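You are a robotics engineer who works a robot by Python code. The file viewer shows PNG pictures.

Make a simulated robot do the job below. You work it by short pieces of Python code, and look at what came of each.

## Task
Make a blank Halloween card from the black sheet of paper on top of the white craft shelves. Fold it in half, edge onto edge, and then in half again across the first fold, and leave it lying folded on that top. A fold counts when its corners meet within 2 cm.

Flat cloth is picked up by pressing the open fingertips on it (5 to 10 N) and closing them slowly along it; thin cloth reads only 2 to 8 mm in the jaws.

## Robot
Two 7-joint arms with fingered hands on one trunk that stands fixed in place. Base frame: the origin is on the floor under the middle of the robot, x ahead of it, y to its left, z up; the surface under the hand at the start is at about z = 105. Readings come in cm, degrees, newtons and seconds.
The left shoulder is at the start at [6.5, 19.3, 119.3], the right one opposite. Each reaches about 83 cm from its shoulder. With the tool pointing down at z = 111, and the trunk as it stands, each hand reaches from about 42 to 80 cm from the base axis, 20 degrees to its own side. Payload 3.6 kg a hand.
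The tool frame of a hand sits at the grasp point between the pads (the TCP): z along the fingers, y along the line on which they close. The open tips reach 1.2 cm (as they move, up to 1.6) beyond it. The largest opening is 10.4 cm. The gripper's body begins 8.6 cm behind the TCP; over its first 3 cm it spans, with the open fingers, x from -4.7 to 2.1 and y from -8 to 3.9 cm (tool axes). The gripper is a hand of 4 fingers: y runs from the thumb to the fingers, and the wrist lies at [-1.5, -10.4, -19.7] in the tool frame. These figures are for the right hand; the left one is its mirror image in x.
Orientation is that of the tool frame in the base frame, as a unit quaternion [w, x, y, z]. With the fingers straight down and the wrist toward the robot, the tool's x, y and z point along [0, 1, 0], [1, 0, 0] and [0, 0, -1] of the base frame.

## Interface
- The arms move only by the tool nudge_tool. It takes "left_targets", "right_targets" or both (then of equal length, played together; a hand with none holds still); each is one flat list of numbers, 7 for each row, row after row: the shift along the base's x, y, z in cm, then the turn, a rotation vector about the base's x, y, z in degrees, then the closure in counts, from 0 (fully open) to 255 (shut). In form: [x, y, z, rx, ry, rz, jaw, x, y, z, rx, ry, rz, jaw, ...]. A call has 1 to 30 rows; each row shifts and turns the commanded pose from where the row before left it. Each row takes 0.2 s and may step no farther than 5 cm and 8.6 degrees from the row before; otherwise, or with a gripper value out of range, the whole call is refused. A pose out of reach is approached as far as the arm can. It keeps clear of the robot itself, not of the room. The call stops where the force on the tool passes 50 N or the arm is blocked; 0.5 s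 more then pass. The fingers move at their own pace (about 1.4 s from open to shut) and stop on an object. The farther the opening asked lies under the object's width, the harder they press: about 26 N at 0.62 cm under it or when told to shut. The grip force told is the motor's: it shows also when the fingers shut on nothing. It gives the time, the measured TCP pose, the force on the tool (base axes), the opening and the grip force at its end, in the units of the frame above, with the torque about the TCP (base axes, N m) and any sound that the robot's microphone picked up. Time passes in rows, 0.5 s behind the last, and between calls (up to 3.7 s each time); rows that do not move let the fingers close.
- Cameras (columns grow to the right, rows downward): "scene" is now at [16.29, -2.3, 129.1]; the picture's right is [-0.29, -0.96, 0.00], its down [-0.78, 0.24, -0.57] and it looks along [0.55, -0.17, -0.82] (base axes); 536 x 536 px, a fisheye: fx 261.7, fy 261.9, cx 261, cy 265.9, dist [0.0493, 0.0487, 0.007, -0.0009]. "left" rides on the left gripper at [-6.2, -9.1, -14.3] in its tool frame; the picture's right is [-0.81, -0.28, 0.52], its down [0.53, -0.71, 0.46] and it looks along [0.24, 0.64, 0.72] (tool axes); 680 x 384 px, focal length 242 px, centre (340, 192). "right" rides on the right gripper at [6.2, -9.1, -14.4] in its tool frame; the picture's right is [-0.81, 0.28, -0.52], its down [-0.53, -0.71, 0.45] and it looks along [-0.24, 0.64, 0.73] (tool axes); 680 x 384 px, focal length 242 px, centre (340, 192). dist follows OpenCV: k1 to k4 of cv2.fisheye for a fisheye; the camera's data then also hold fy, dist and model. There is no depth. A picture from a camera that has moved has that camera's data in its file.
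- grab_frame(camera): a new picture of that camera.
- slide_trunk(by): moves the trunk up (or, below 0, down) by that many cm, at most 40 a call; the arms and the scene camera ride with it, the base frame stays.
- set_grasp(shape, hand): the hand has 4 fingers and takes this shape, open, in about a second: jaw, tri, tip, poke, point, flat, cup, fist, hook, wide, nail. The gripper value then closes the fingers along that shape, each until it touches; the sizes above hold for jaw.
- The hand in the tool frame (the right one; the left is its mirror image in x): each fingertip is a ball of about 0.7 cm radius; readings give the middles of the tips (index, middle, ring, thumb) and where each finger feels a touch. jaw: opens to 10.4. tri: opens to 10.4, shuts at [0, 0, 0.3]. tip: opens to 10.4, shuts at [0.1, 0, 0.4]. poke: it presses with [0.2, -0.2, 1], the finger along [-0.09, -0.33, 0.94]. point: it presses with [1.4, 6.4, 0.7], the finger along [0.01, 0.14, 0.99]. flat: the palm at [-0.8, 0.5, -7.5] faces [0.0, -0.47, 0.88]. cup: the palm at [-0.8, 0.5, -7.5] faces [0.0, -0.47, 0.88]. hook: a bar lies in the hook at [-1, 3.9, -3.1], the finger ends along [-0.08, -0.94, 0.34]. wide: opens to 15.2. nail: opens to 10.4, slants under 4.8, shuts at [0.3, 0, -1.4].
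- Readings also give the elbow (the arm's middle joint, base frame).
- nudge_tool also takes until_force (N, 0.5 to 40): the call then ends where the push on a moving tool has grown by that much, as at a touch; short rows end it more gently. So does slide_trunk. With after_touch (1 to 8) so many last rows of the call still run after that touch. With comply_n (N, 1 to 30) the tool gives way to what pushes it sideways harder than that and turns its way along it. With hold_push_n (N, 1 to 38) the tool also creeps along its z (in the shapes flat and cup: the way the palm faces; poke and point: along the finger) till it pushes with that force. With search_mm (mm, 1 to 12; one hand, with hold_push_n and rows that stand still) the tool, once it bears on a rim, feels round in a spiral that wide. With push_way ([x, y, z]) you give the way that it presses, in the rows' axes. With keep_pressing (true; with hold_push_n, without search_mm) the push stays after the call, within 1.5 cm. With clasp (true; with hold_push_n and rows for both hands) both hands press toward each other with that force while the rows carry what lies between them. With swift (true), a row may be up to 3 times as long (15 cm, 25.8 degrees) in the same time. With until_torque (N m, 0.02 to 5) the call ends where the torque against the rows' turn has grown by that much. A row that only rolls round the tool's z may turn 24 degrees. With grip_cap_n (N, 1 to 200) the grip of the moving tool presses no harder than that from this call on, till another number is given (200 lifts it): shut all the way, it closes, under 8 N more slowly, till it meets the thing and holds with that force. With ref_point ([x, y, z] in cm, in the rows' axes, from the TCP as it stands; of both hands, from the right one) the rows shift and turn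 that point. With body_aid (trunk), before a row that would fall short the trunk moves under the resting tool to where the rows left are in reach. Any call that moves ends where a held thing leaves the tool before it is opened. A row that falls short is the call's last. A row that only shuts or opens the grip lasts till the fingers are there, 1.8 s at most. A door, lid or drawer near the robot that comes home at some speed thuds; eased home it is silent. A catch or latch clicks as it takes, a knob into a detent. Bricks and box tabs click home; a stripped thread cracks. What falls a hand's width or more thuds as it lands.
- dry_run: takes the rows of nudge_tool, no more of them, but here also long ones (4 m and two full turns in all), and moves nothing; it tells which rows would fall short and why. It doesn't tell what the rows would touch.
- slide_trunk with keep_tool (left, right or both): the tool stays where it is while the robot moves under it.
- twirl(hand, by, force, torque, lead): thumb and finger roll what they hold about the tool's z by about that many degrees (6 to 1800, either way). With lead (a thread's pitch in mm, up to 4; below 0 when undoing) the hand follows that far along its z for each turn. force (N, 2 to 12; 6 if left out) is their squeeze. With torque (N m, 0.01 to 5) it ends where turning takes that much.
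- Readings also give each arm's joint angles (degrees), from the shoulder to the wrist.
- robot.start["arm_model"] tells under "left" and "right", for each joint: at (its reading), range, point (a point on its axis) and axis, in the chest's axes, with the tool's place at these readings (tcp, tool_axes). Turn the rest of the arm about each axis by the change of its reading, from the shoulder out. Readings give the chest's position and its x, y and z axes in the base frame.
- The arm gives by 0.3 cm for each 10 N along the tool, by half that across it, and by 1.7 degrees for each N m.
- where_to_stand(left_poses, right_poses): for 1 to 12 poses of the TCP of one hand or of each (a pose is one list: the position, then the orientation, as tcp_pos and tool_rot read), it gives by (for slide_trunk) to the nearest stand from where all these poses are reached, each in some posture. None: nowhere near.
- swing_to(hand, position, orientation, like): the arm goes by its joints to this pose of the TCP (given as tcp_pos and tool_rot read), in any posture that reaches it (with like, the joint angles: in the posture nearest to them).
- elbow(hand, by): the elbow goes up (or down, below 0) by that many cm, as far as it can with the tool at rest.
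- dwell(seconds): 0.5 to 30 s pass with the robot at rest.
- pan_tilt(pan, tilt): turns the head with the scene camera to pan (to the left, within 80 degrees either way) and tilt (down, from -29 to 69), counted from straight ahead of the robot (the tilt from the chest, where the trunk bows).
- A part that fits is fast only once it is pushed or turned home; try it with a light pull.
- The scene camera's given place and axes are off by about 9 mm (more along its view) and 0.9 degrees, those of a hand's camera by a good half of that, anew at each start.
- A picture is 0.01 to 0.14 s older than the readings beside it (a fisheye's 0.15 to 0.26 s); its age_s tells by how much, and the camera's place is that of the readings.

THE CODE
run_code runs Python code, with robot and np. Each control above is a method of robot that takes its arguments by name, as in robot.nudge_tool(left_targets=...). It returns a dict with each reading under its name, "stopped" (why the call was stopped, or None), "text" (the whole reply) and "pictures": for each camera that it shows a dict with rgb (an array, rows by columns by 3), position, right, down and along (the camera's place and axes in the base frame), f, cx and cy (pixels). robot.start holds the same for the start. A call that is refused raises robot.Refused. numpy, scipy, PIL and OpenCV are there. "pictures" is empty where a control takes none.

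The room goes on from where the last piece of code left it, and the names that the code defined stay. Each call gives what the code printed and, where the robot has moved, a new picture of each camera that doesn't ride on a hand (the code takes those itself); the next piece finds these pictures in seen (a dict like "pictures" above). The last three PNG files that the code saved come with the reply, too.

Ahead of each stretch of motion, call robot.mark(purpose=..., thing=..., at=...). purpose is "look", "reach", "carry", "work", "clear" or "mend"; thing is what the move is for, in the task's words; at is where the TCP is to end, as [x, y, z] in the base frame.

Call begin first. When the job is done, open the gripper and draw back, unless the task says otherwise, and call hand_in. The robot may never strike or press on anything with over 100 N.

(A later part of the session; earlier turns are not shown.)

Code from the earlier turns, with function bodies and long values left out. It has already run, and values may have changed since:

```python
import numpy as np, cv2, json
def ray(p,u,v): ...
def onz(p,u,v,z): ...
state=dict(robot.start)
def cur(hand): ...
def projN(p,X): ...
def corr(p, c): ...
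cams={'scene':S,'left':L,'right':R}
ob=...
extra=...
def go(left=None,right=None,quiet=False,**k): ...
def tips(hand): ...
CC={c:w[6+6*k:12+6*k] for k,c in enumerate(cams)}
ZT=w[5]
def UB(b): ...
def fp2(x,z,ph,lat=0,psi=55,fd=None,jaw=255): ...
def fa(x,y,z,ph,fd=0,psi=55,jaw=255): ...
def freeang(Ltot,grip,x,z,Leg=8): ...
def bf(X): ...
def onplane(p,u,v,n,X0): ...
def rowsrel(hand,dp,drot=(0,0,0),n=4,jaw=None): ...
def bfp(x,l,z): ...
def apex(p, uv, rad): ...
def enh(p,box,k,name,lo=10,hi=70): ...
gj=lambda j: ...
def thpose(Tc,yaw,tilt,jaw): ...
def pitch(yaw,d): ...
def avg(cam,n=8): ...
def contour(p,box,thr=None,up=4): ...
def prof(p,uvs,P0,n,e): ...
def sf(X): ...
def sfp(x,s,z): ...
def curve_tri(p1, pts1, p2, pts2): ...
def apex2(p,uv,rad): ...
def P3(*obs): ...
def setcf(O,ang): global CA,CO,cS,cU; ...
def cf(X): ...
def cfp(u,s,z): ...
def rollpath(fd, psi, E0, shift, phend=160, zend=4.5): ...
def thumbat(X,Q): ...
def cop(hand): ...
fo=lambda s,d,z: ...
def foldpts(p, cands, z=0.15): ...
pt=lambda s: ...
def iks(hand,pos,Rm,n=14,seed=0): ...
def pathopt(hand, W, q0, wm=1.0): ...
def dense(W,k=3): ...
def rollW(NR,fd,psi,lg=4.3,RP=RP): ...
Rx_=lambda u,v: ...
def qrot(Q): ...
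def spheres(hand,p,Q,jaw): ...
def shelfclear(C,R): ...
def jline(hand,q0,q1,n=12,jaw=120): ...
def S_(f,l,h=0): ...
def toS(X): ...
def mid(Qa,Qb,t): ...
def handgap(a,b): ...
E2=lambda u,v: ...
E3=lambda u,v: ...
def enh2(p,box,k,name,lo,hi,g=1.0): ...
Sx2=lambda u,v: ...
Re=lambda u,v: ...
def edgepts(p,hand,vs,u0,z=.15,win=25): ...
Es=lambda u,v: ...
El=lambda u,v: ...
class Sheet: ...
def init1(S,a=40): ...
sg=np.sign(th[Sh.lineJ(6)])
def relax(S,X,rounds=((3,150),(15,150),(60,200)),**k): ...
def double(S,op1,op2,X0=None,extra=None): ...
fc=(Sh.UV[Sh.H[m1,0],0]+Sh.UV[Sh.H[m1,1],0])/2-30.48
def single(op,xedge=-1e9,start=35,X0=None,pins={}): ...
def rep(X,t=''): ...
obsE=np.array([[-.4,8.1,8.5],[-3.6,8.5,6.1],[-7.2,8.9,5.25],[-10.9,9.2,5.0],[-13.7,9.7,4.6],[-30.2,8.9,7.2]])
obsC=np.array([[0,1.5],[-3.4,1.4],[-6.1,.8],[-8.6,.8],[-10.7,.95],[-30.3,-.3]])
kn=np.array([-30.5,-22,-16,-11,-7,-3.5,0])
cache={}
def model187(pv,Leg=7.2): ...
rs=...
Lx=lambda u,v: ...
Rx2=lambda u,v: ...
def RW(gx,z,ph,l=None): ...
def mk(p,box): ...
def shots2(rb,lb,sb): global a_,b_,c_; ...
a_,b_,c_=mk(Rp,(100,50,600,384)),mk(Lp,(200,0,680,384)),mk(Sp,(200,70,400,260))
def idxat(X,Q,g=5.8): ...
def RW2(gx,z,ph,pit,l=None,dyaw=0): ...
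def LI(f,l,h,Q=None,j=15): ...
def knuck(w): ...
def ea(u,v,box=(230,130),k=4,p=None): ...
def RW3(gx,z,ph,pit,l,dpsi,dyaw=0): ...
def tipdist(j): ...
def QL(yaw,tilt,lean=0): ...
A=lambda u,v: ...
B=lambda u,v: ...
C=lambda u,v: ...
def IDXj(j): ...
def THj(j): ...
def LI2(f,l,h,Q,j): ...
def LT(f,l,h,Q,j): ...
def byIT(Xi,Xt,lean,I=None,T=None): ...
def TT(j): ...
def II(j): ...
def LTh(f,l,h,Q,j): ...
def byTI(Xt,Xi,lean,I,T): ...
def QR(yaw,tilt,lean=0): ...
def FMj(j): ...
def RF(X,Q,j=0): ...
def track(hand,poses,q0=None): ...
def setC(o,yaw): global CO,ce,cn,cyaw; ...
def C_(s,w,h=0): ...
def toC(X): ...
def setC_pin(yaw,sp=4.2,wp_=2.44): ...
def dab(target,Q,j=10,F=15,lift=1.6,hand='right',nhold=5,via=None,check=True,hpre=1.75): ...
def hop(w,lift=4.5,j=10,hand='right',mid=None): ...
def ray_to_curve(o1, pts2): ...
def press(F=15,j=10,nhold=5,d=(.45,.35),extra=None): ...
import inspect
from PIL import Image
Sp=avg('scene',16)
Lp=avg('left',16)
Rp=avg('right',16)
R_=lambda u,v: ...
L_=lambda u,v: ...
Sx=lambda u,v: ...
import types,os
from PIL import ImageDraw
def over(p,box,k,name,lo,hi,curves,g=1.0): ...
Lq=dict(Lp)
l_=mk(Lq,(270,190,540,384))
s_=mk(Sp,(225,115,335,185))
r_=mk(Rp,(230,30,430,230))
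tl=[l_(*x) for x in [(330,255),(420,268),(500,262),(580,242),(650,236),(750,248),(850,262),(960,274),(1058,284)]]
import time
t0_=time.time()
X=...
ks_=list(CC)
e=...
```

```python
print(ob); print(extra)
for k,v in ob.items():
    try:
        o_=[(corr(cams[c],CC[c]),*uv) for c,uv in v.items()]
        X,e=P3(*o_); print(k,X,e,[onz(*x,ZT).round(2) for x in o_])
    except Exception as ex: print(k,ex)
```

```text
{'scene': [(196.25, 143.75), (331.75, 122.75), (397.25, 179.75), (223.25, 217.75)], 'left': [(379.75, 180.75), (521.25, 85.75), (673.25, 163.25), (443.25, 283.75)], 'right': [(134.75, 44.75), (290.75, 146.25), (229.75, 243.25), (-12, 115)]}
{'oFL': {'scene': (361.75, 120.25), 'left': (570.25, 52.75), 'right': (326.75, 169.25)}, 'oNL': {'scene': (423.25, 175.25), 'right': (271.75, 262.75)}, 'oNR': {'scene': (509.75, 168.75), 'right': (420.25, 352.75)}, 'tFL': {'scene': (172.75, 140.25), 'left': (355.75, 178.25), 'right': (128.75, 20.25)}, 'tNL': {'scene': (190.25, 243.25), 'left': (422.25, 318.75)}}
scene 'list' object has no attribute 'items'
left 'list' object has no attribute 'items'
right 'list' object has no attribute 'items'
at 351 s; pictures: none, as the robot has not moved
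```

```python
print(type(cams), list(cams))
cc={c:corr(cams[c],CC[c]) for c in cams}
XX=[]
for i in range(4):
    o_=[(cc[c],*ob[c][i]) for c in ob if ob[c][i][0]>0]
    X,e=P3(*o_); XX.append(X); print(i,X,e,[onz(*x,ZT).round(2) for x in o_])
for i in range(4): print(np.linalg.norm(XX[i]-XX[(i+1)%4]).round(2))
for k,v in extra.items():
    o_=[(cc[c],*uv) for c,uv in v.items()]; print(k,P3(*o_))
```

```text
<class 'dict'> ['scene', 'left', 'right']
0 [ 64.81  -4.47 104.78] [0.01, 0.08, 0.07] [array([ 64.85,  -4.46, 104.77]), array([ 64.72,  -4.47, 104.77]), array([ 64.92,  -4.44, 104.77])]
1 [ 65.83 -34.89 104.77] [0.04, 0.04, 0.0] [array([ 65.82, -34.94, 104.77]), array([ 65.84, -34.85, 104.77]), array([ 65.83, -34.89, 104.77])]
2 [ 43.05 -35.65 104.8 ] [0.0, 0.02, 0.03] [array([ 43.09, -35.69, 104.77]), array([ 43.08, -35.68, 104.77]), array([ 43.03, -35.65, 104.77])]
3 [ 42.03  -5.21 104.82] [0.09, 0.09] [array([ 42.12,  -5.14, 104.77]), array([ 42.02,  -5.3 , 104.77])]
30.44
22.79
30.45
22.79
oFL (array([ 66.23, -43.63, 104.74]), [0.03, 0.03, 0.01])
oNL (array([ 43.24, -42.3 , 104.91]), [0.11, 0.11])
oNR (array([ 41.83, -73.18, 104.55]), [0.05, 0.05])
tFL (array([ 69.1 ,   0.  , 104.65]), [0.06, 0.07, 0.07])
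tNL (array([ 39.13,  -0.17, 104.62]), [0.07, 0.07])
at 351 s; pictures: none, as the robot has not moved
```

```python
import json,glob
fl=sorted(glob.glob('pics/*.json'),key=lambda f:int(os.path.basename(f).split('_')[0]))
print(fl[-3:], open(fl[-1]).read()[:600])
print({k:(v if k!='rgb' else v.shape) for k,v in Rp.items()})
```

```text
['pics/1593_right.json', 'pics/1594_right.json', 'pics/1595_right.json'] {"position": [46.97, -36.58, 129.11], "right": [0.9301, -0.014, 0.3671], "down": [0.1446, -0.9047, -0.4007], "along": [0.3377, 0.4258, -0.8394], "f": 242.2, "cx": 340.0, "cy": 192.0, "age_s": 0.017}
{'position': array([ 47.29, -36.46, 129.47]), 'right': array([ 0.93, -0.01,  0.37]), 'down': array([ 0.15, -0.9 , -0.4 ]), 'along': array([ 0.34,  0.43, -0.84]), 'f': 242.2, 'cx': 340.0, 'cy': 192.0, 'age_s': 0.017, 'rgb': (384, 680, 3)}
at 351 s; pictures: none, as the robot has not moved
```

```python
def load(ns,cam):
    p={k:(np.array(v) if isinstance(v,list) and k!='dist' else v) for k,v in json.load(open(f'pics/{ns[0]}_{cam}.json')).items()}
    p['rgb']=np.mean([np.array(Image.open(f'pics/{n}_{cam}.png').convert('RGB'),np.float32) for n in ns],0)
    return corr(p,CC[cam])
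last=[]
for f in fl[-110:]:
    n,c=os.path.basename(f)[:-5].split('_'); pos=json.load(open(f))['position']
    if last and last[-1][0]==c and last[-1][1]==pos: last[-1][2].append(int(n))
    else: last.append([c,pos,[int(n)]])
for x in last: print(x[0],x[1],x[2][0],x[2][-1])
```

```text
scene [16.42, -2.26, 128.56] 1467 1467
right [36.46, -9.1, 122.37] 1471 1471
left [52.52, -14.34, 121.55] 1472 1472
scene [16.31, -2.26, 128.58] 1473 1474
right [39.39, -30.39, 127.34] 1477 1477
left [52.67, -14.29, 121.65] 1478 1478
scene [16.42, -2.27, 128.52] 1479 1480
right [39.39, -30.39, 127.34] 1481 1488
right [38.01, -30.78, 122.07] 1492 1492
left [52.53, -14.31, 121.61] 1493 1493
scene [16.22, -2.27, 128.55] 1494 1495
right [43.16, -32.9, 122.8] 1499 1499
left [52.5, -14.32, 121.58] 1500 1500
scene [16.22, -2.26, 128.55] 1501 1504
right [46.75, -34.41, 122.79] 1508 1508
left [52.52, -14.32, 121.61] 1509 1509
scene [16.2, -2.25, 128.55] 1510 1519
left [52.52, -14.32, 121.61] 1520 1527
right [46.75, -34.41, 122.79] 1528 1535
right [47.05, -36.55, 129.15] 1538 1538
left [52.62, -14.34, 121.55] 1539 1539
scene [16.41, -2.27, 128.53] 1540 1541
right [46.97, -36.58, 129.11] 1544 1544
left [52.73, -14.65, 124.89] 1545 1545
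scene [16.49, -2.3, 128.51] 1546 1563
left [52.73, -14.65, 124.89] 1564 1579
right [46.97, -36.58, 129.11] 1580 1595
at 351 s; pictures: none, as the robot has not moved
```

```python
SA=load(range(1510,1520),'scene'); LA=load(range(1520,1528),'left'); RA=load(range(1528,1536),'right')
enh2(RA,(240,40,420,220),6,'r.png',8,70,.7)
enh2(LA,(280,215,520,384),5,'l.png',2,40,.8)
enh2(SA,(235,120,330,175),14,'s.png',5,70,.8)
```

```text
at 351 s; pictures: r.png, l.png, s.png
```

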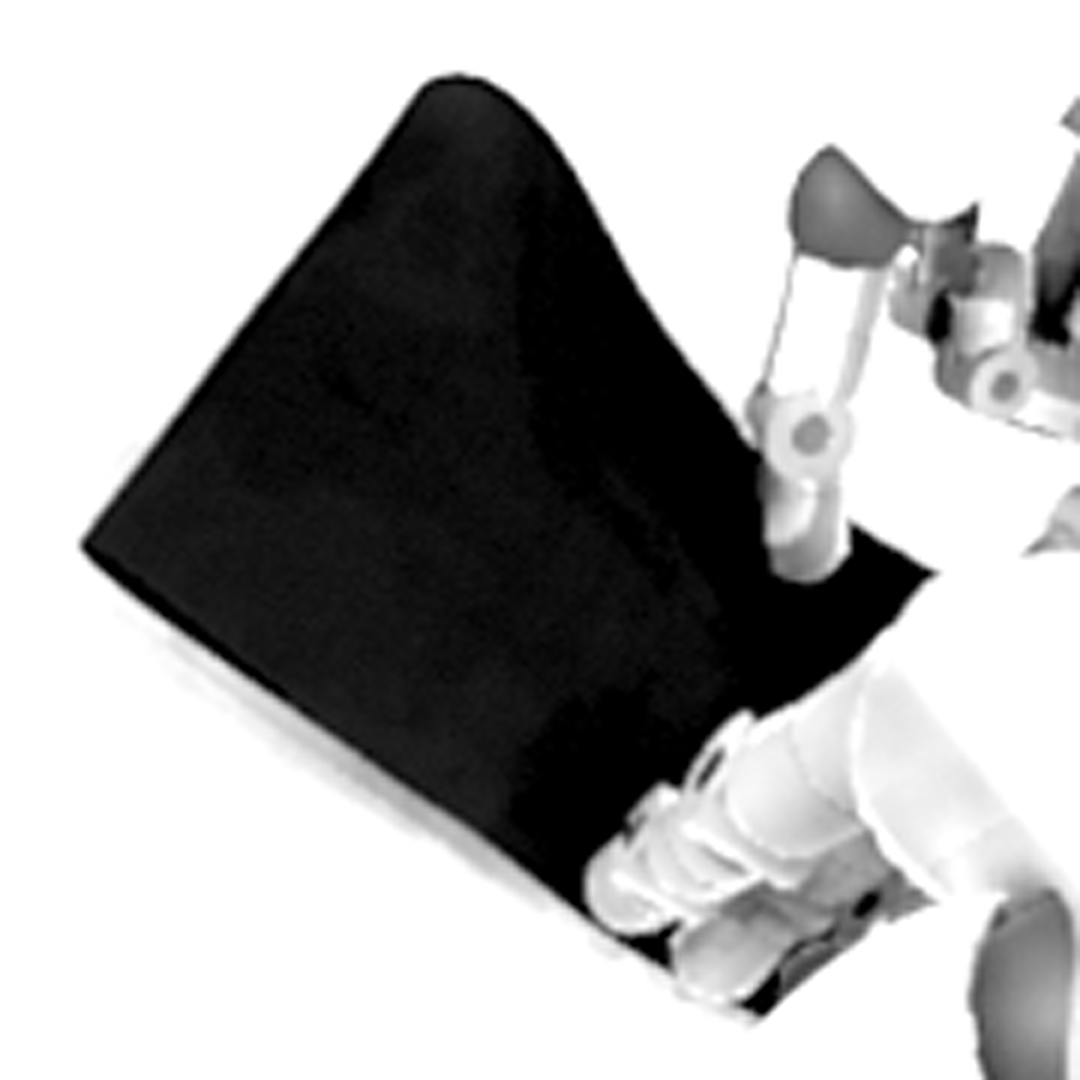

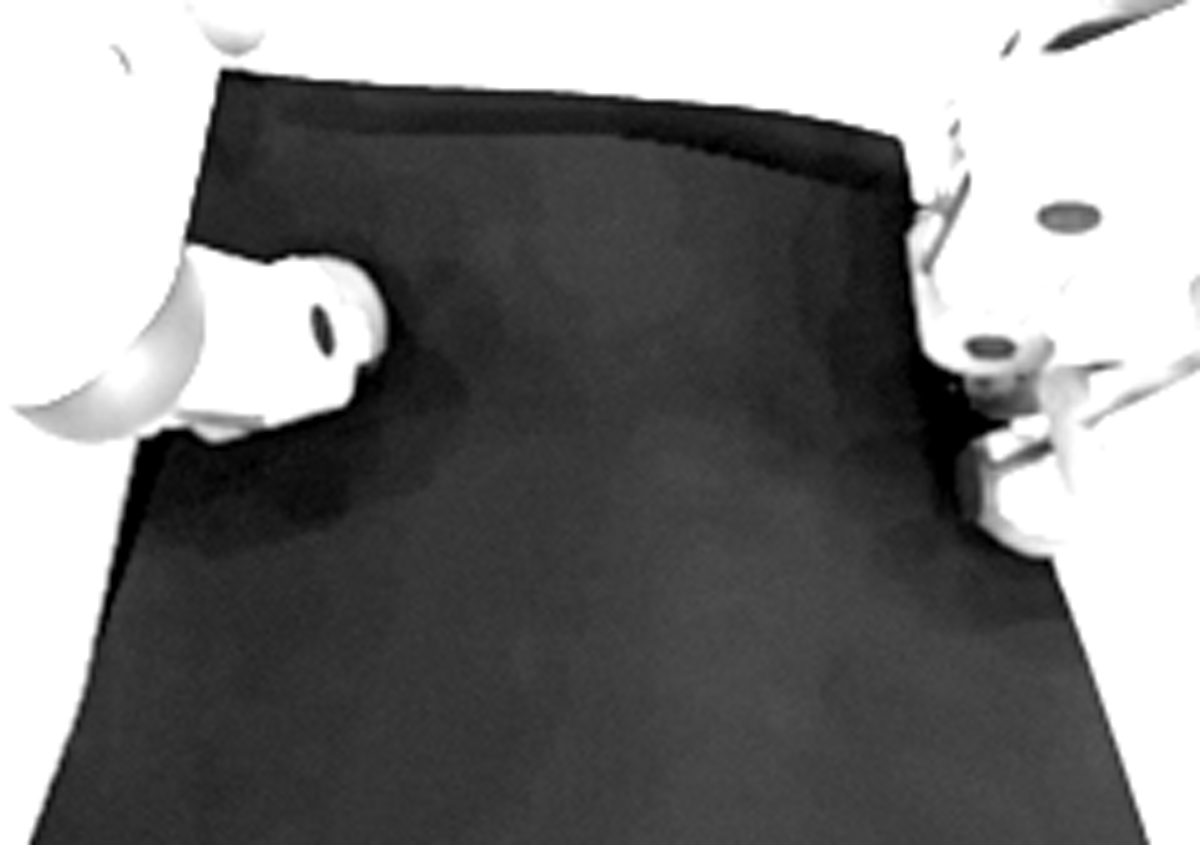

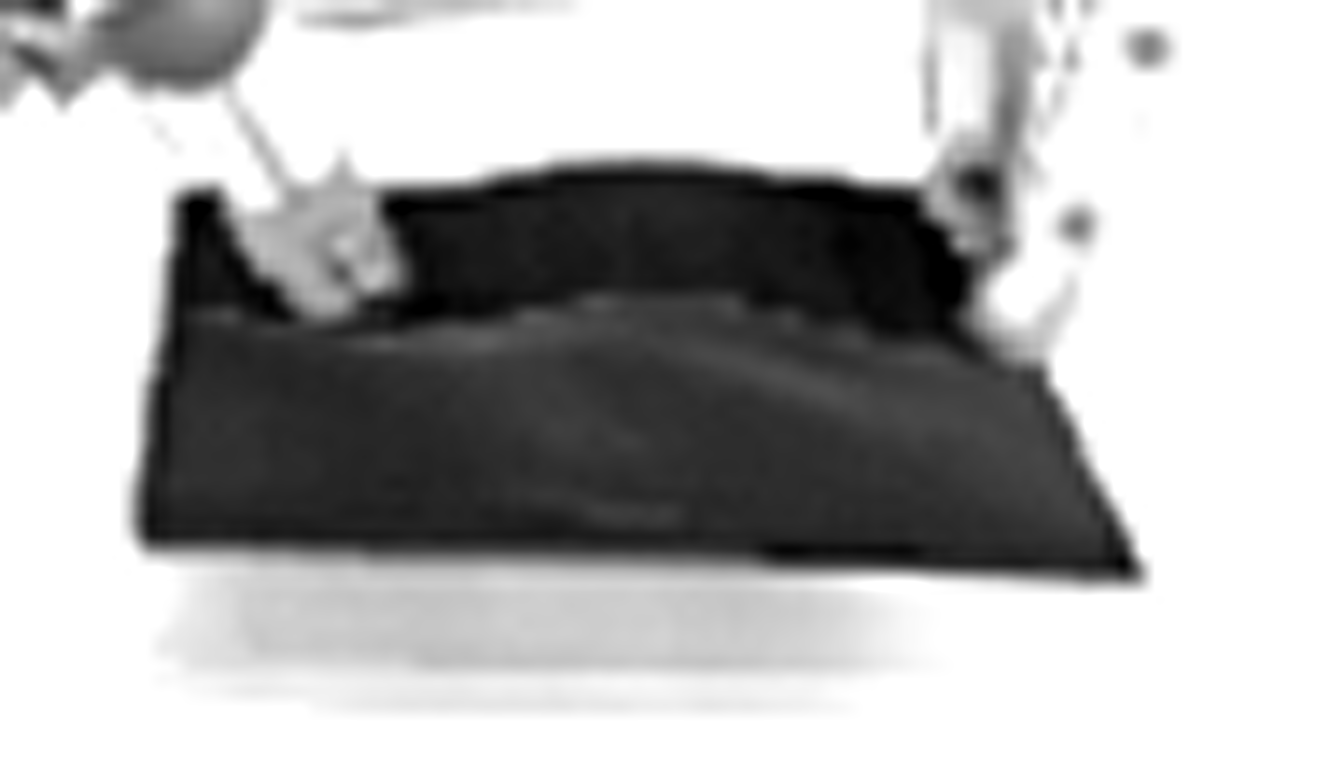

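```python
def cv_(p,x0,y0,k): return lambda u,v:(p,x0+(u+.5)/k-.5,y0+(v+.5)/k-.5)
rA,lA,sA=cv_(RA,240,40,6),cv_(LA,280,215,5),cv_(SA,235,120,14)
X,e=P3(rA(80,546),sA(1146,581)); print('nearR',toC(X),e)
X,e=P3(rA(418,90),sA(140,548)); print('nearL',toC(X),e)
for nm,o in dict(lowFR=lA(901,138),topFR=lA(890,190),lowFL=lA(220,68),rFL=rA(940,573),r1=rA(760,1022),r2=rA(620,940),r3=rA(480,833),r4=rA(300,708)).items():
    print(nm,[toC(onz(*o,ZT+h)) for h in (0,.5,1,2)])
for x in [(418,90),(460,73),(520,105),(570,165),(640,290),(745,435),(850,522),(940,573)]:
    o,d=ray(*rA(*x)); oc,dc=toC(o),toC(o+d*100)-toC(o)
    print(x,[ (oc+dc*(w-oc[1])/dc[1]).round(1) for w in (-.3,.6)])
```

```text
nearR [13.82 11.95  2.51] [0.03, 0.03]
nearL [14.09  0.66  2.97] [0.38, 0.38]
lowFR [array([-0.51, 10.85,  0.  ]), array([-0.18, 10.65,  0.5 ]), array([ 0.16, 10.45,  1.  ]), array([ 0.82, 10.06,  2.  ])]
topFR [array([ 0.48, 10.55,  0.  ]), array([ 0.78, 10.37,  0.5 ]), array([ 1.09, 10.18,  1.  ]), array([1.7, 9.8, 2. ])]
lowFL [array([-0.04, -0.38,  0.  ]), array([ 0.28, -0.26,  0.5 ]), array([ 0.6 , -0.14,  1.  ]), array([1.24, 0.11, 2.  ])]
rFL [array([ 0.96, -0.19,  0.  ]), array([1.18, 0.47, 0.5 ]), array([1.4 , 1.14, 1.  ]), array([1.84, 2.47, 2.  ])]
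r1 [array([ 1.98, 11.83,  0.  ]), array([ 2.18, 12.17,  0.5 ]), array([ 2.37, 12.5 ,  1.  ]), array([ 2.76, 13.18,  2.  ])]
r2 [array([ 4.6 , 11.71,  0.  ]), array([ 4.72, 12.05,  0.5 ]), array([ 4.85, 12.4 ,  1.  ]), array([ 5.09, 13.08,  2.  ])]
r3 [array([ 7.29, 11.19,  0.  ]), array([ 7.34, 11.54,  0.5 ]), array([ 7.39, 11.9 ,  1.  ]), array([ 7.49, 12.61,  2.  ])]
r4 [array([10.59, 10.73,  0.  ]), array([10.55, 11.1 ,  0.5 ]), array([10.51, 11.47,  1.  ]), array([10.43, 12.21,  2.  ])]
(418, 90) [array([14.1, -0.3,  2.8]), array([13.9,  0.6,  3.3])]
(460, 73) [array([13.5, -0.3,  3.5]), array([13.4,  0.6,  4. ])]
(520, 105) [array([12.4, -0.3,  3.6]), array([12.3,  0.6,  4.1])]
(570, 165) [array([11.2, -0.3,  3.1]), array([11.1,  0.6,  3.7])]
(640, 290) [array([ 9.1, -0.3,  1.8]), array([9.1, 0.6, 2.4])]
(745, 435) [array([ 5.9, -0.3,  0.3]), array([6. , 0.6, 0.9])]
(850, 522) [array([ 3.1, -0.3, -0.2]), array([3.3, 0.6, 0.5])]
(940, 573) [array([ 0.9, -0.3, -0.1]), array([1.2, 0.6, 0.6])]
at 351 s; pictures: none, as the robot has not moved
```

```python
last=[]
for f in fl[-420:]:
    n,c=os.path.basename(f)[:-5].split('_'); pos=json.load(open(f))['position']
    if last and last[-1][0]==c and last[-1][1]==pos: last[-1][2].append(int(n))
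    else: last.append([c,pos,[int(n)]])
rs_=[x for x in last if x[0]=='right']
print([(x[1],x[2][0],len(x[2])) for x in rs_])
ims=[]
for x in rs_[-14:-2]:
    p=load(x[2],'right'); a=np.clip(p['rgb']/160,0,1)**.55*255
    im=Image.fromarray(a.astype(np.uint8)).crop((140,0,580,384)); ImageDraw.Draw(im).text((4,4),str(x[2][0]),fill='yellow'); ims.append(np.array(im))
Image.fromarray(np.vstack([np.hstack(ims[i:i+4]) for i in (0,4,8)])).save('r.png')
```

```text
[([47.62, -27.43, 124.16], 1104, 2), ([47.6, -27.3, 124.25], 1129, 1), ([47.62, -27.31, 124.24], 1133, 8), ([47.59, -27.33, 124.21], 1160, 1), ([43.55, -34.3, 127.11], 1166, 1), ([43.54, -34.28, 127.11], 1170, 8), ([43.54, -34.27, 127.12], 1197, 1), ([43.54, -34.28, 127.12], 1201, 8), ([43.51, -34.26, 127.15], 1227, 1), ([43.53, -34.27, 127.12], 1231, 2), ([43.53, -34.28, 127.12], 1233, 1), ([43.52, -34.28, 127.12], 1234, 1), ([43.52, -34.27, 127.12], 1235, 3), ([43.52, -34.28, 127.12], 1238, 1), ([43.51, -34.28, 127.13], 1257, 1), ([43.51, -34.28, 127.12], 1262, 1), ([43.54, -34.29, 127.11], 1269, 1), ([43.53, -34.28, 127.12], 1273, 8), ([43.47, -34.31, 127.08], 1299, 1), ([43.47, -34.31, 127.08], 1303, 8), ([43.42, -34.32, 127.1], 1329, 1), ([43.44, -34.33, 127.09], 1333, 8), ([33.99, -31.64, 131.74], 1371, 1), ([33.99, -31.64, 131.74], 1375, 8), ([38.89, -7.02, 124.37], 1386, 1), ([38.89, -7.02, 124.37], 1390, 8), ([36.65, -15.75, 123.74], 1416, 1), ([39.69, -1.87, 122.56], 1428, 1), ([39.69, -1.87, 122.56], 1432, 8), ([36.05, -11.79, 122.2], 1451, 1), ([37.41, -6.79, 122.72], 1458, 1), ([37.29, -9.47, 127.75], 1464, 1), ([36.46, -9.1, 122.37], 1471, 1), ([39.39, -30.39, 127.34], 1477, 1), ([39.39, -30.39, 127.34], 1481, 8), ([38.01, -30.78, 122.07], 1492, 1), ([43.16, -32.9, 122.8], 1499, 1), ([46.75, -34.41, 122.79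], 1508, 1), ([46.75, -34.41, 122.79], 1528, 8), ([47.05, -36.55, 129.15], 1538, 1), ([46.97, -36.58, 129.11], 1544, 1), ([46.97, -36.58, 129.11], 1580, 16)]
at 351 s; pictures: r.png
```

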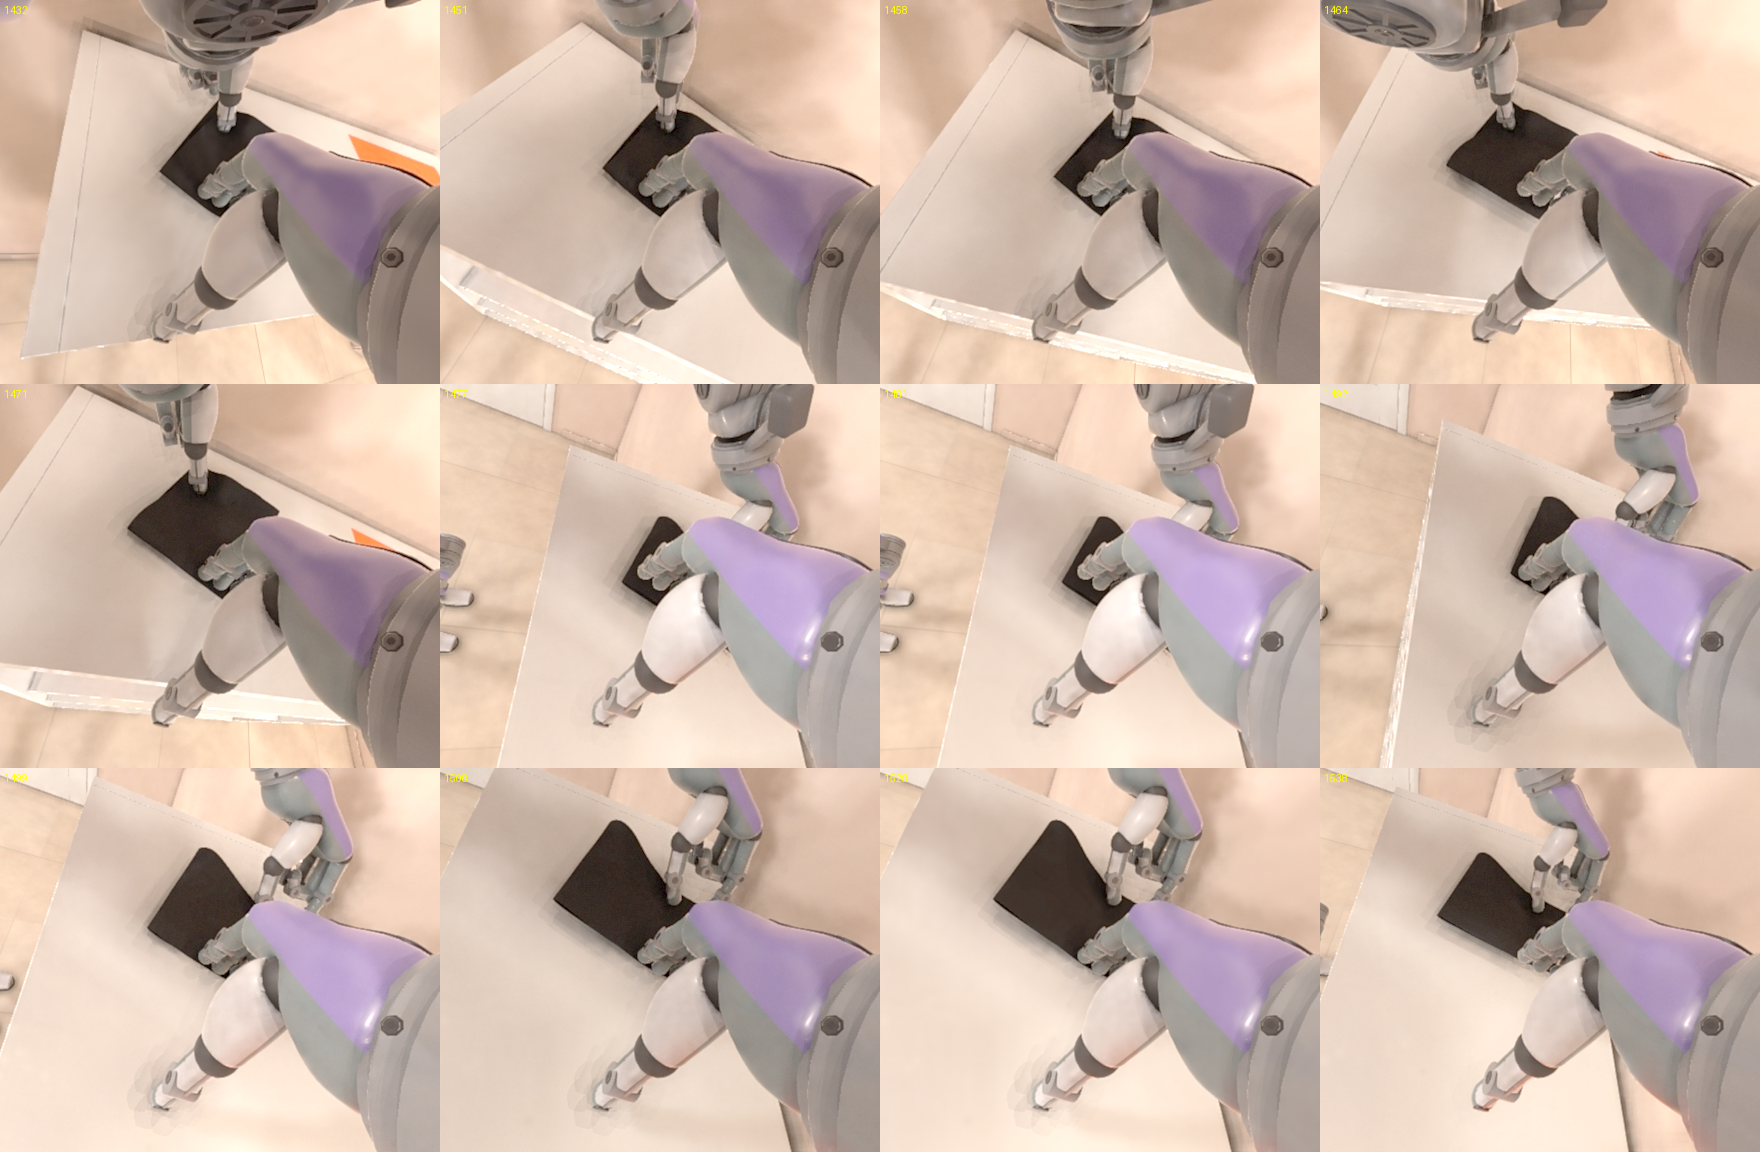

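```python
def tile(items,name,k=5,lo=8,hi=110,g=.6,nc=3):
    ims=[]
    for p,box in items:
        a=p['rgb'][box[1]:box[3],box[0]:box[2]].astype(np.float32).mean(2); a=np.clip((a-lo)/(hi-lo),0,1)**g*255
        ims.append(cv2.resize(a.astype(np.uint8),None,fx=k,fy=k,interpolation=cv2.INTER_CUBIC))
    while len(ims)%nc: ims.append(np.zeros_like(ims[0]))
    Image.fromarray(np.vstack([np.hstack(ims[i:i+nc]) for i in range(0,len(ims),nc)])).save(name)
PX={n:load(ns,'right') for n,ns in {1432:range(1432,1440),1458:[1458],1464:[1464],1471:[1471],1481:range(1481,1489),1492:[1492]}.items()}
BX={1432:(290,105,400,225),1458:(305,105,415,225),1464:(255,105,365,225),1471:(260,100,370,220),1481:(315,110,425,230),1492:(315,100,425,220)}
tile([(PX[n],BX[n]) for n in PX],'r.png',k=4,lo=10,hi=60,g=.7)
```

```text
at 351 s; pictures: r.png
```

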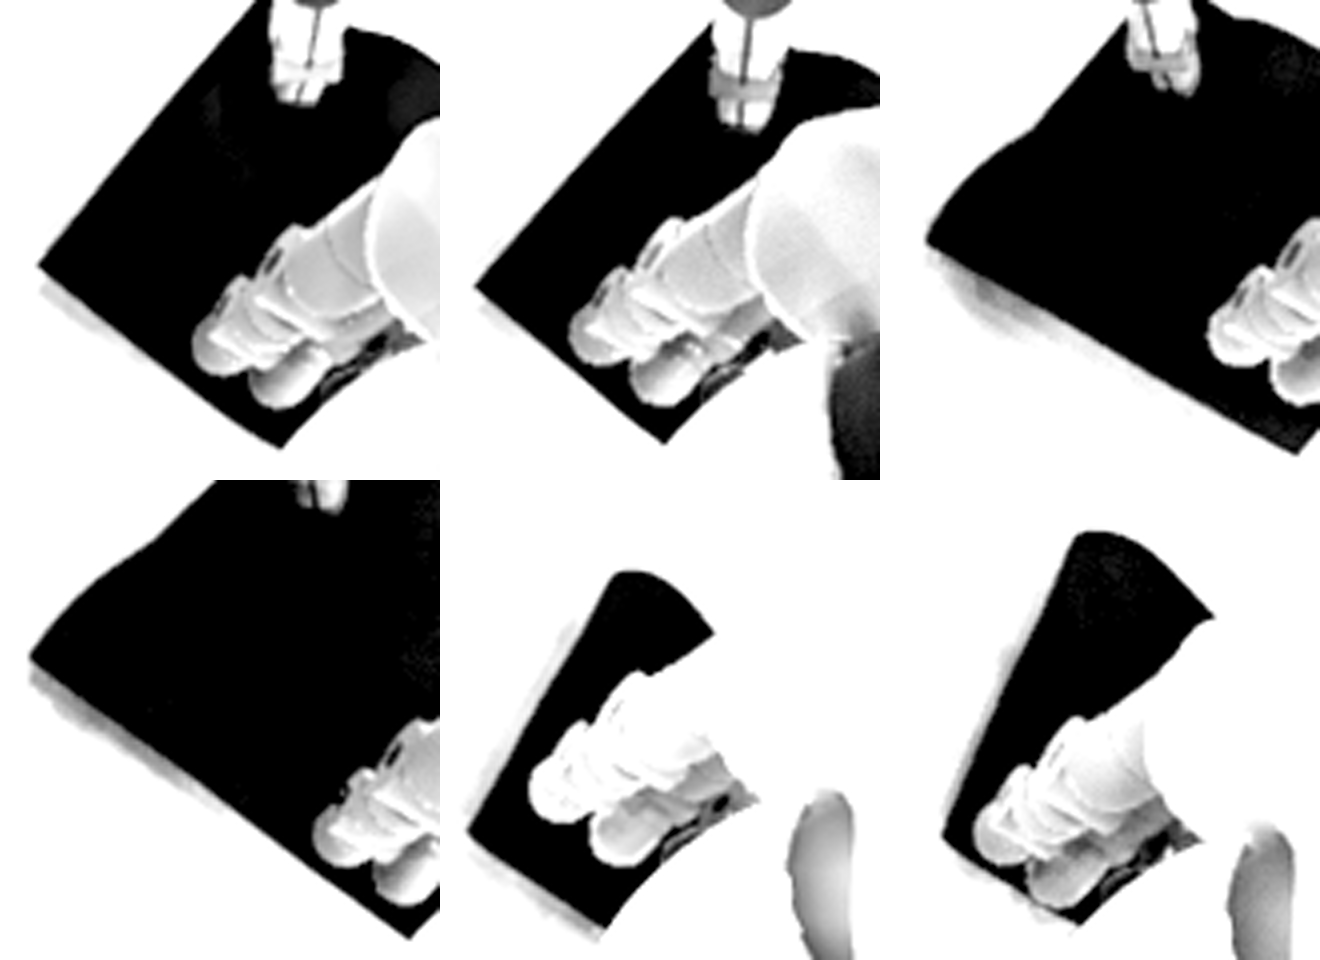

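```python
for nm,o in dict(nR1492=(PX[1492],330.1,189.1),nR1481=(PX[1481],321.4,197.3),nL1458=(PX[1458],312.9,176.1),nL1432=(PX[1432],299.1,170.9),nL1471=(PX[1471],266.8,143.6)).items():
    for h in (0.1,.6,1.2):
        c=toC(onz(*o,ZT+h)); print(nm,h,c,np.hypot(c[0]-4.2,c[1]-2.44).round(2))
print('flat: nearR',np.hypot(15.24-4.24,11.4-2.82),'nearL',np.hypot(15.24-4.24,2.82))
# spacing of the light dots on the top edge
tl_=[C_(*x) for x in [(0.9,1.06,4.69),(1.3,2.45,5.28),(1.61,3.75,5.54),(1.92,5.11,5.94),(1.97,6,6.02),(1.99,6.89,5.94),(1.92,8.11,5.6),(2.01,9.32,5.38),(2.03,10.55,5.14),(1.92,11.43,4.78)]]
dn=np.array([a+(b-a)*t for a,b in zip(tl_[:-1],tl_[1:]) for t in np.arange(0,1,.02)]); arc=np.r_[0,np.cumsum(np.linalg.norm(np.diff(dn,axis=0),axis=1))]
uv=np.array([projN(Lp,x) for x in dn])
for x in [(380,165),(525,203),(940,288),(1138,340)]:
    o=L_(*x); i=np.argmin(np.linalg.norm(uv-o[1:],axis=1)); print(x,arc[i].round(2))
```

```text
nR1492 0.1 [14.78 10.92  0.1 ] 13.56
nR1492 0.6 [14.89 11.29  0.6 ] 13.88
nR1492 1.2 [15.02 11.74  1.2 ] 14.27
nR1481 0.1 [14.63  9.74  0.1 ] 12.73
nR1481 0.6 [14.69 10.03  0.6 ] 12.95
nR1481 1.2 [14.76 10.38  1.2 ] 13.21
nL1458 0.1 [14.65  0.23  0.1 ] 10.68
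nL1458 0.6 [15.01  0.29  0.6 ] 11.02
nL1458 1.2 [15.44  0.35  1.2 ] 11.43
nL1432 0.1 [14.01 -1.95  0.1 ] 10.75
nL1432 0.6 [14.38 -1.98  0.6 ] 11.1
nL1432 1.2 [14.83 -2.01  1.2 ] 11.52
nL1471 0.1 [14.15 -0.38  0.1 ] 10.34
nL1471 0.6 [14.53 -0.23  0.6 ] 10.67
nL1471 1.2 [14.99 -0.06  1.2 ] 11.08
flat: nearR 13.950498198989168 nearL 11.355721025104483
(380, 165) 1.75
(525, 203) 3.65
(940, 288) 8.47
(1138, 340) 10.86
at 351 s; pictures: none, as the robot has not moved
```

```python
p,Qc=cur('left')
tgt=p+[0,0,-3.05]
robot.mark(purpose='mend',thing='black sheet of paper',at=list(tgt+[0,0,-.35]))
rows=rowsrel('left',[0,0,-3.05],n=4)
go(left=rows,quiet=True)
r=go(left=[[0,0,-.25,0,0,0,158],[0,0,-.15,0,0,0,158]]+[[0,0,0,0,0,0,158]]*4,hold_push_n=6,push_way=[0,0,-1],keep_pressing=True)
print(state['left_mean force'],[toC(x) for x in tips('left')])
shots2((230,30,430,230),(270,190,540,384),(225,115,335,185))
```

```text
t 353.8 stopped None
  left [62.1, -15.07, 106.25] [0.196, 0.651, 0.714, -0.169] F [0.3, 2.0, 7.1] gap 4.12 0.1 q [125.4, 8.2, -96.0, 78.1, -116.9, 54.8, -82.3]
   > left_mean force: [-0.3, 1.59, 7.28]
   > right_mean force: [-0.15, 0.01, 0.0]
   > left joints allow a turn about the tool's z of: [40.0, -60.0]
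[-0.3, 1.59, 7.28] [array([-0.54, -0.12,  1.2 ]), array([ 3.61, -1.7 ,  5.11]), array([ 4.82, -3.14,  5.05]), array([4.31, 2.39, 1.2 ])]
at 354 s; pictures: scene, r.png, l.png, s.png
```

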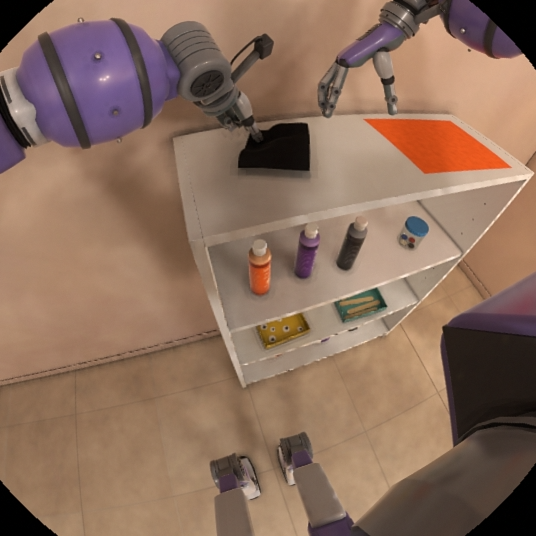

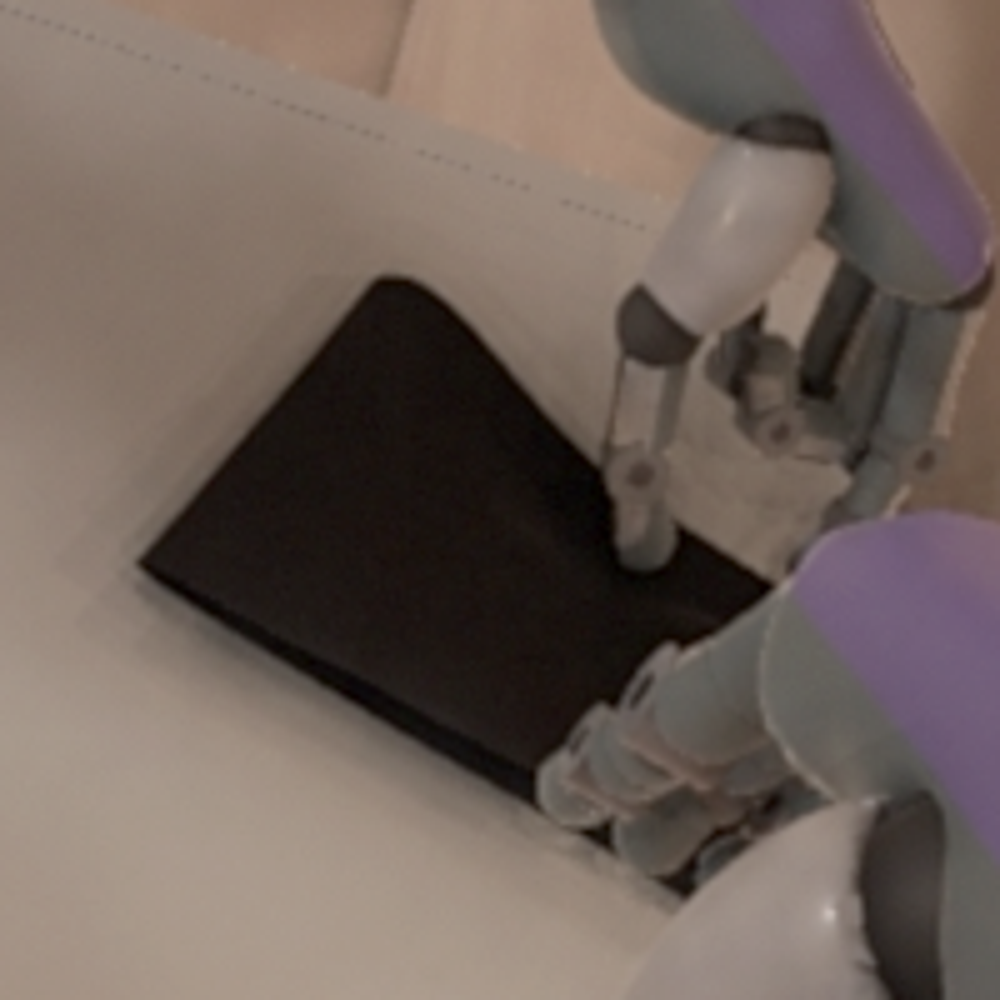

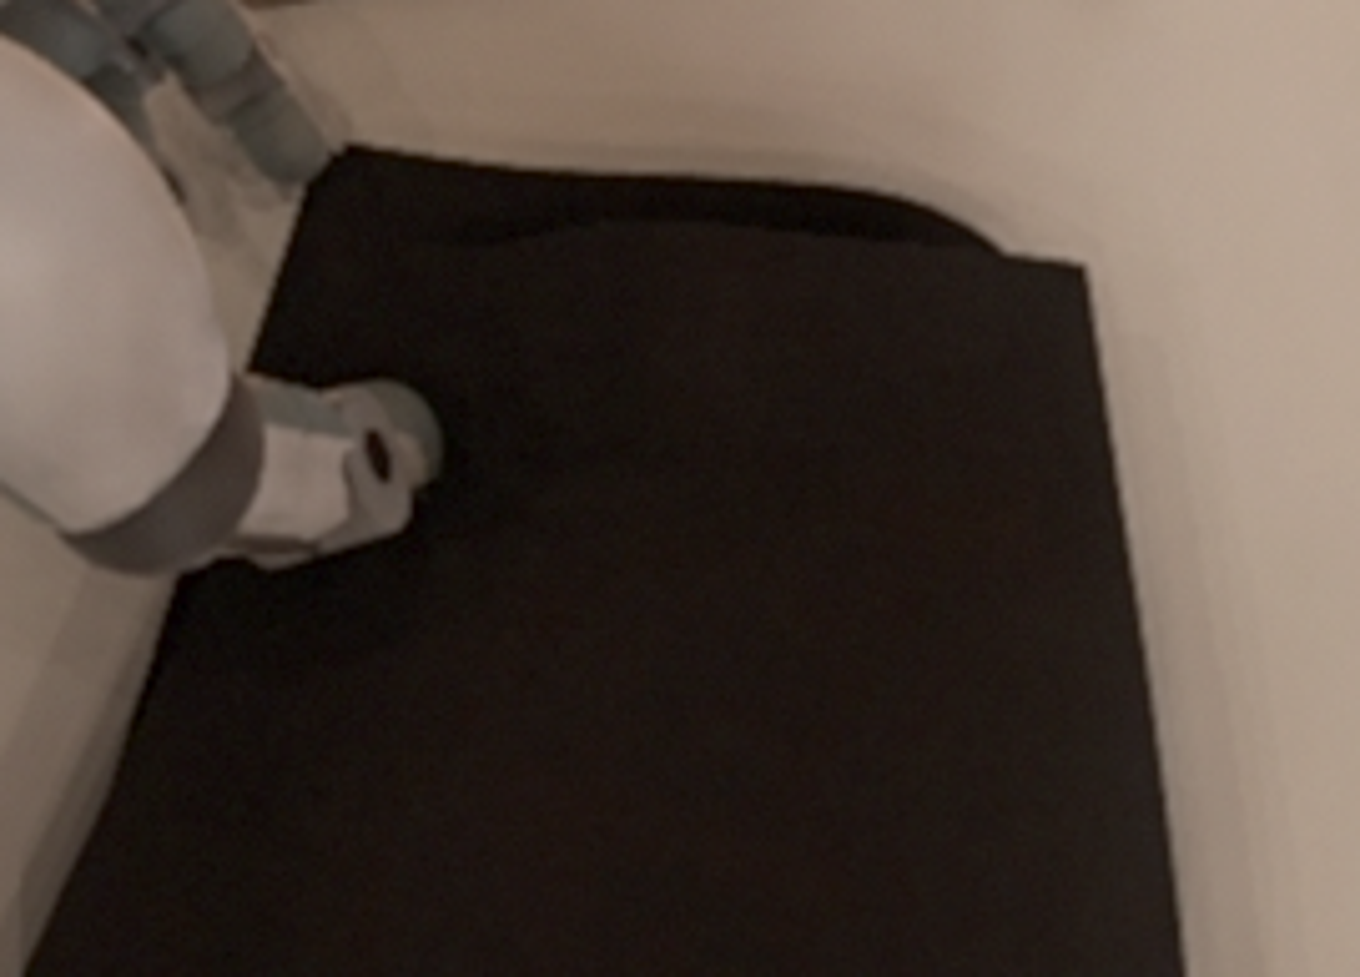

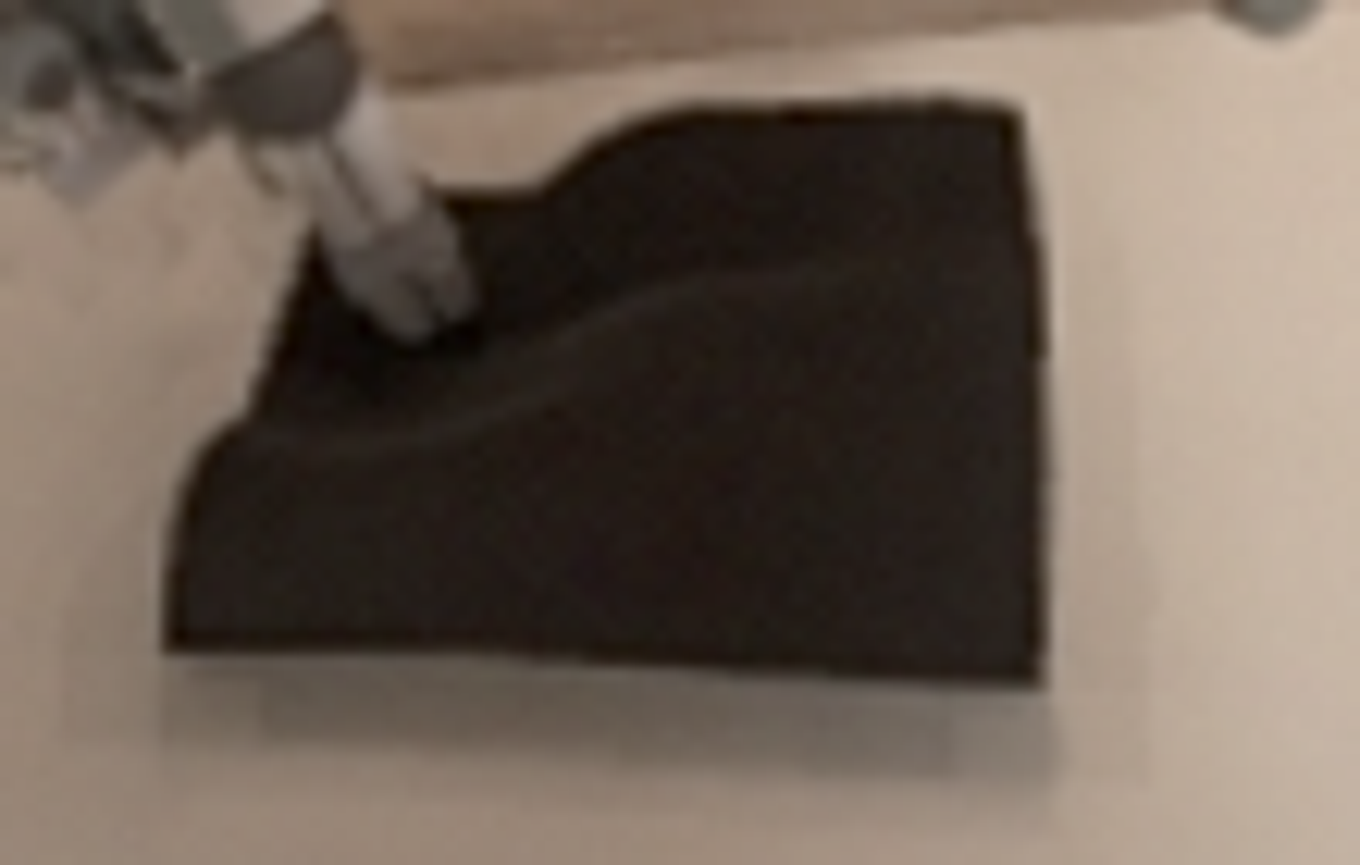

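```python
for nm,o in dict(topFR=(b_(1084,267),c_(1021,108)),nearR=(a_(138,563),c_(1044,688)),nearL=(a_(378,281),c_(165,653))).items():
    X,e=P3(*o); print(nm,toC(X),e)
for nm,o in dict(lowFL=b_(345,143),lowFRish=b_(1005,257),e1=b_(1120,500),e2=b_(1160,790),e3=b_(1184,975)).items():
    print(nm,[toC(onz(*o,ZT+h)) for h in (0,1,2,3)])
for x in [(138,563),(300,672),(450,755),(535,803),(605,845),(690,898)]:
    print('R',x,[toC(onz(*a_(*x),ZT+h)) for h in (0,1,2)])
for x in [(300,645),(450,728),(535,775)]:
    print('Rtop',x,[toC(onz(*a_(*x),ZT+h)) for h in (1,2,3)])
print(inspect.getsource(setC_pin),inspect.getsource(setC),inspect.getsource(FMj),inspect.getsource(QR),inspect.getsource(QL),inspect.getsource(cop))
```

```text
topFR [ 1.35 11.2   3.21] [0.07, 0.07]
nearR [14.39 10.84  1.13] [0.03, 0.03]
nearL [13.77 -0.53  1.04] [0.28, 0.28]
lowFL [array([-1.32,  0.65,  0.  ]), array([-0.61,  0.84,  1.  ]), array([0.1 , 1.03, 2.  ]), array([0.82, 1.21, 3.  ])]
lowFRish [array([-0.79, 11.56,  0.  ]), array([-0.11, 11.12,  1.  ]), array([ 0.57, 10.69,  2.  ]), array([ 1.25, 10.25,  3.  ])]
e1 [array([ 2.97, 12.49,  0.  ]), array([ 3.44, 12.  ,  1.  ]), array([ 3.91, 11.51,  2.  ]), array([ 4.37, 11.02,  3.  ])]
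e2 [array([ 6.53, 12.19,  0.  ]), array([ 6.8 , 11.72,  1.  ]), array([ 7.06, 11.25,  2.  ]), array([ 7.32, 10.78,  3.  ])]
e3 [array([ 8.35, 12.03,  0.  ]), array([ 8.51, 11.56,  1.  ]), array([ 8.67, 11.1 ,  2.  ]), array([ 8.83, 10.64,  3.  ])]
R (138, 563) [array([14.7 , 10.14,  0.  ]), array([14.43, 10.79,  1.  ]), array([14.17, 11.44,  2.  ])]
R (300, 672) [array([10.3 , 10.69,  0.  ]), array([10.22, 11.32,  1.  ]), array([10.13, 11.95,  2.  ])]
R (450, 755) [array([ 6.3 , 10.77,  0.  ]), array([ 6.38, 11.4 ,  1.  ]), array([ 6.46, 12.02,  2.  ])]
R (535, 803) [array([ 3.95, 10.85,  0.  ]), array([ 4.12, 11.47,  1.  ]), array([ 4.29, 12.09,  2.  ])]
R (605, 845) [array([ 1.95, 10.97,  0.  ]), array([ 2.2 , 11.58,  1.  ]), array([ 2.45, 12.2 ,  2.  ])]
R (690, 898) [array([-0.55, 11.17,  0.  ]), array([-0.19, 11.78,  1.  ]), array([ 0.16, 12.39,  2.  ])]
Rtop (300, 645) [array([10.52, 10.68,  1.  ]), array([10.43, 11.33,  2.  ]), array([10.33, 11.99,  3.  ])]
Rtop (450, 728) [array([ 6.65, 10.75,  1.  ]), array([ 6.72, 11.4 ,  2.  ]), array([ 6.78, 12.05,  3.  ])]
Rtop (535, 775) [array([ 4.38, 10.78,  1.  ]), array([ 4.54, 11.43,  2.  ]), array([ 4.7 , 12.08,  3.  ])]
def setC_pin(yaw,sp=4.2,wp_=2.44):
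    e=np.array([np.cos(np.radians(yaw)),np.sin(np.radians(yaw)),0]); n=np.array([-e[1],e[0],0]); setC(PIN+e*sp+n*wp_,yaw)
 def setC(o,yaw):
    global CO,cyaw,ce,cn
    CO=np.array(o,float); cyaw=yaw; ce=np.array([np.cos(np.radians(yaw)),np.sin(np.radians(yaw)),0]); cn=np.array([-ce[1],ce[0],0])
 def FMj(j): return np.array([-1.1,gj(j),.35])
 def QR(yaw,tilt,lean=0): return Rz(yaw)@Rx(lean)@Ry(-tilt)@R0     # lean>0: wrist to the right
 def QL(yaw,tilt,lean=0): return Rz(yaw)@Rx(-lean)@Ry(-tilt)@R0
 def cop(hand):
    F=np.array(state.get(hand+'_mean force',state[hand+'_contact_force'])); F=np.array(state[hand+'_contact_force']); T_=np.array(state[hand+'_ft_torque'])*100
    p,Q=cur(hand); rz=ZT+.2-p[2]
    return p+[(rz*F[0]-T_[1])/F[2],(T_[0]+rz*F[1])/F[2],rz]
at 354 s; pictures: none, as the robot has not moved
```

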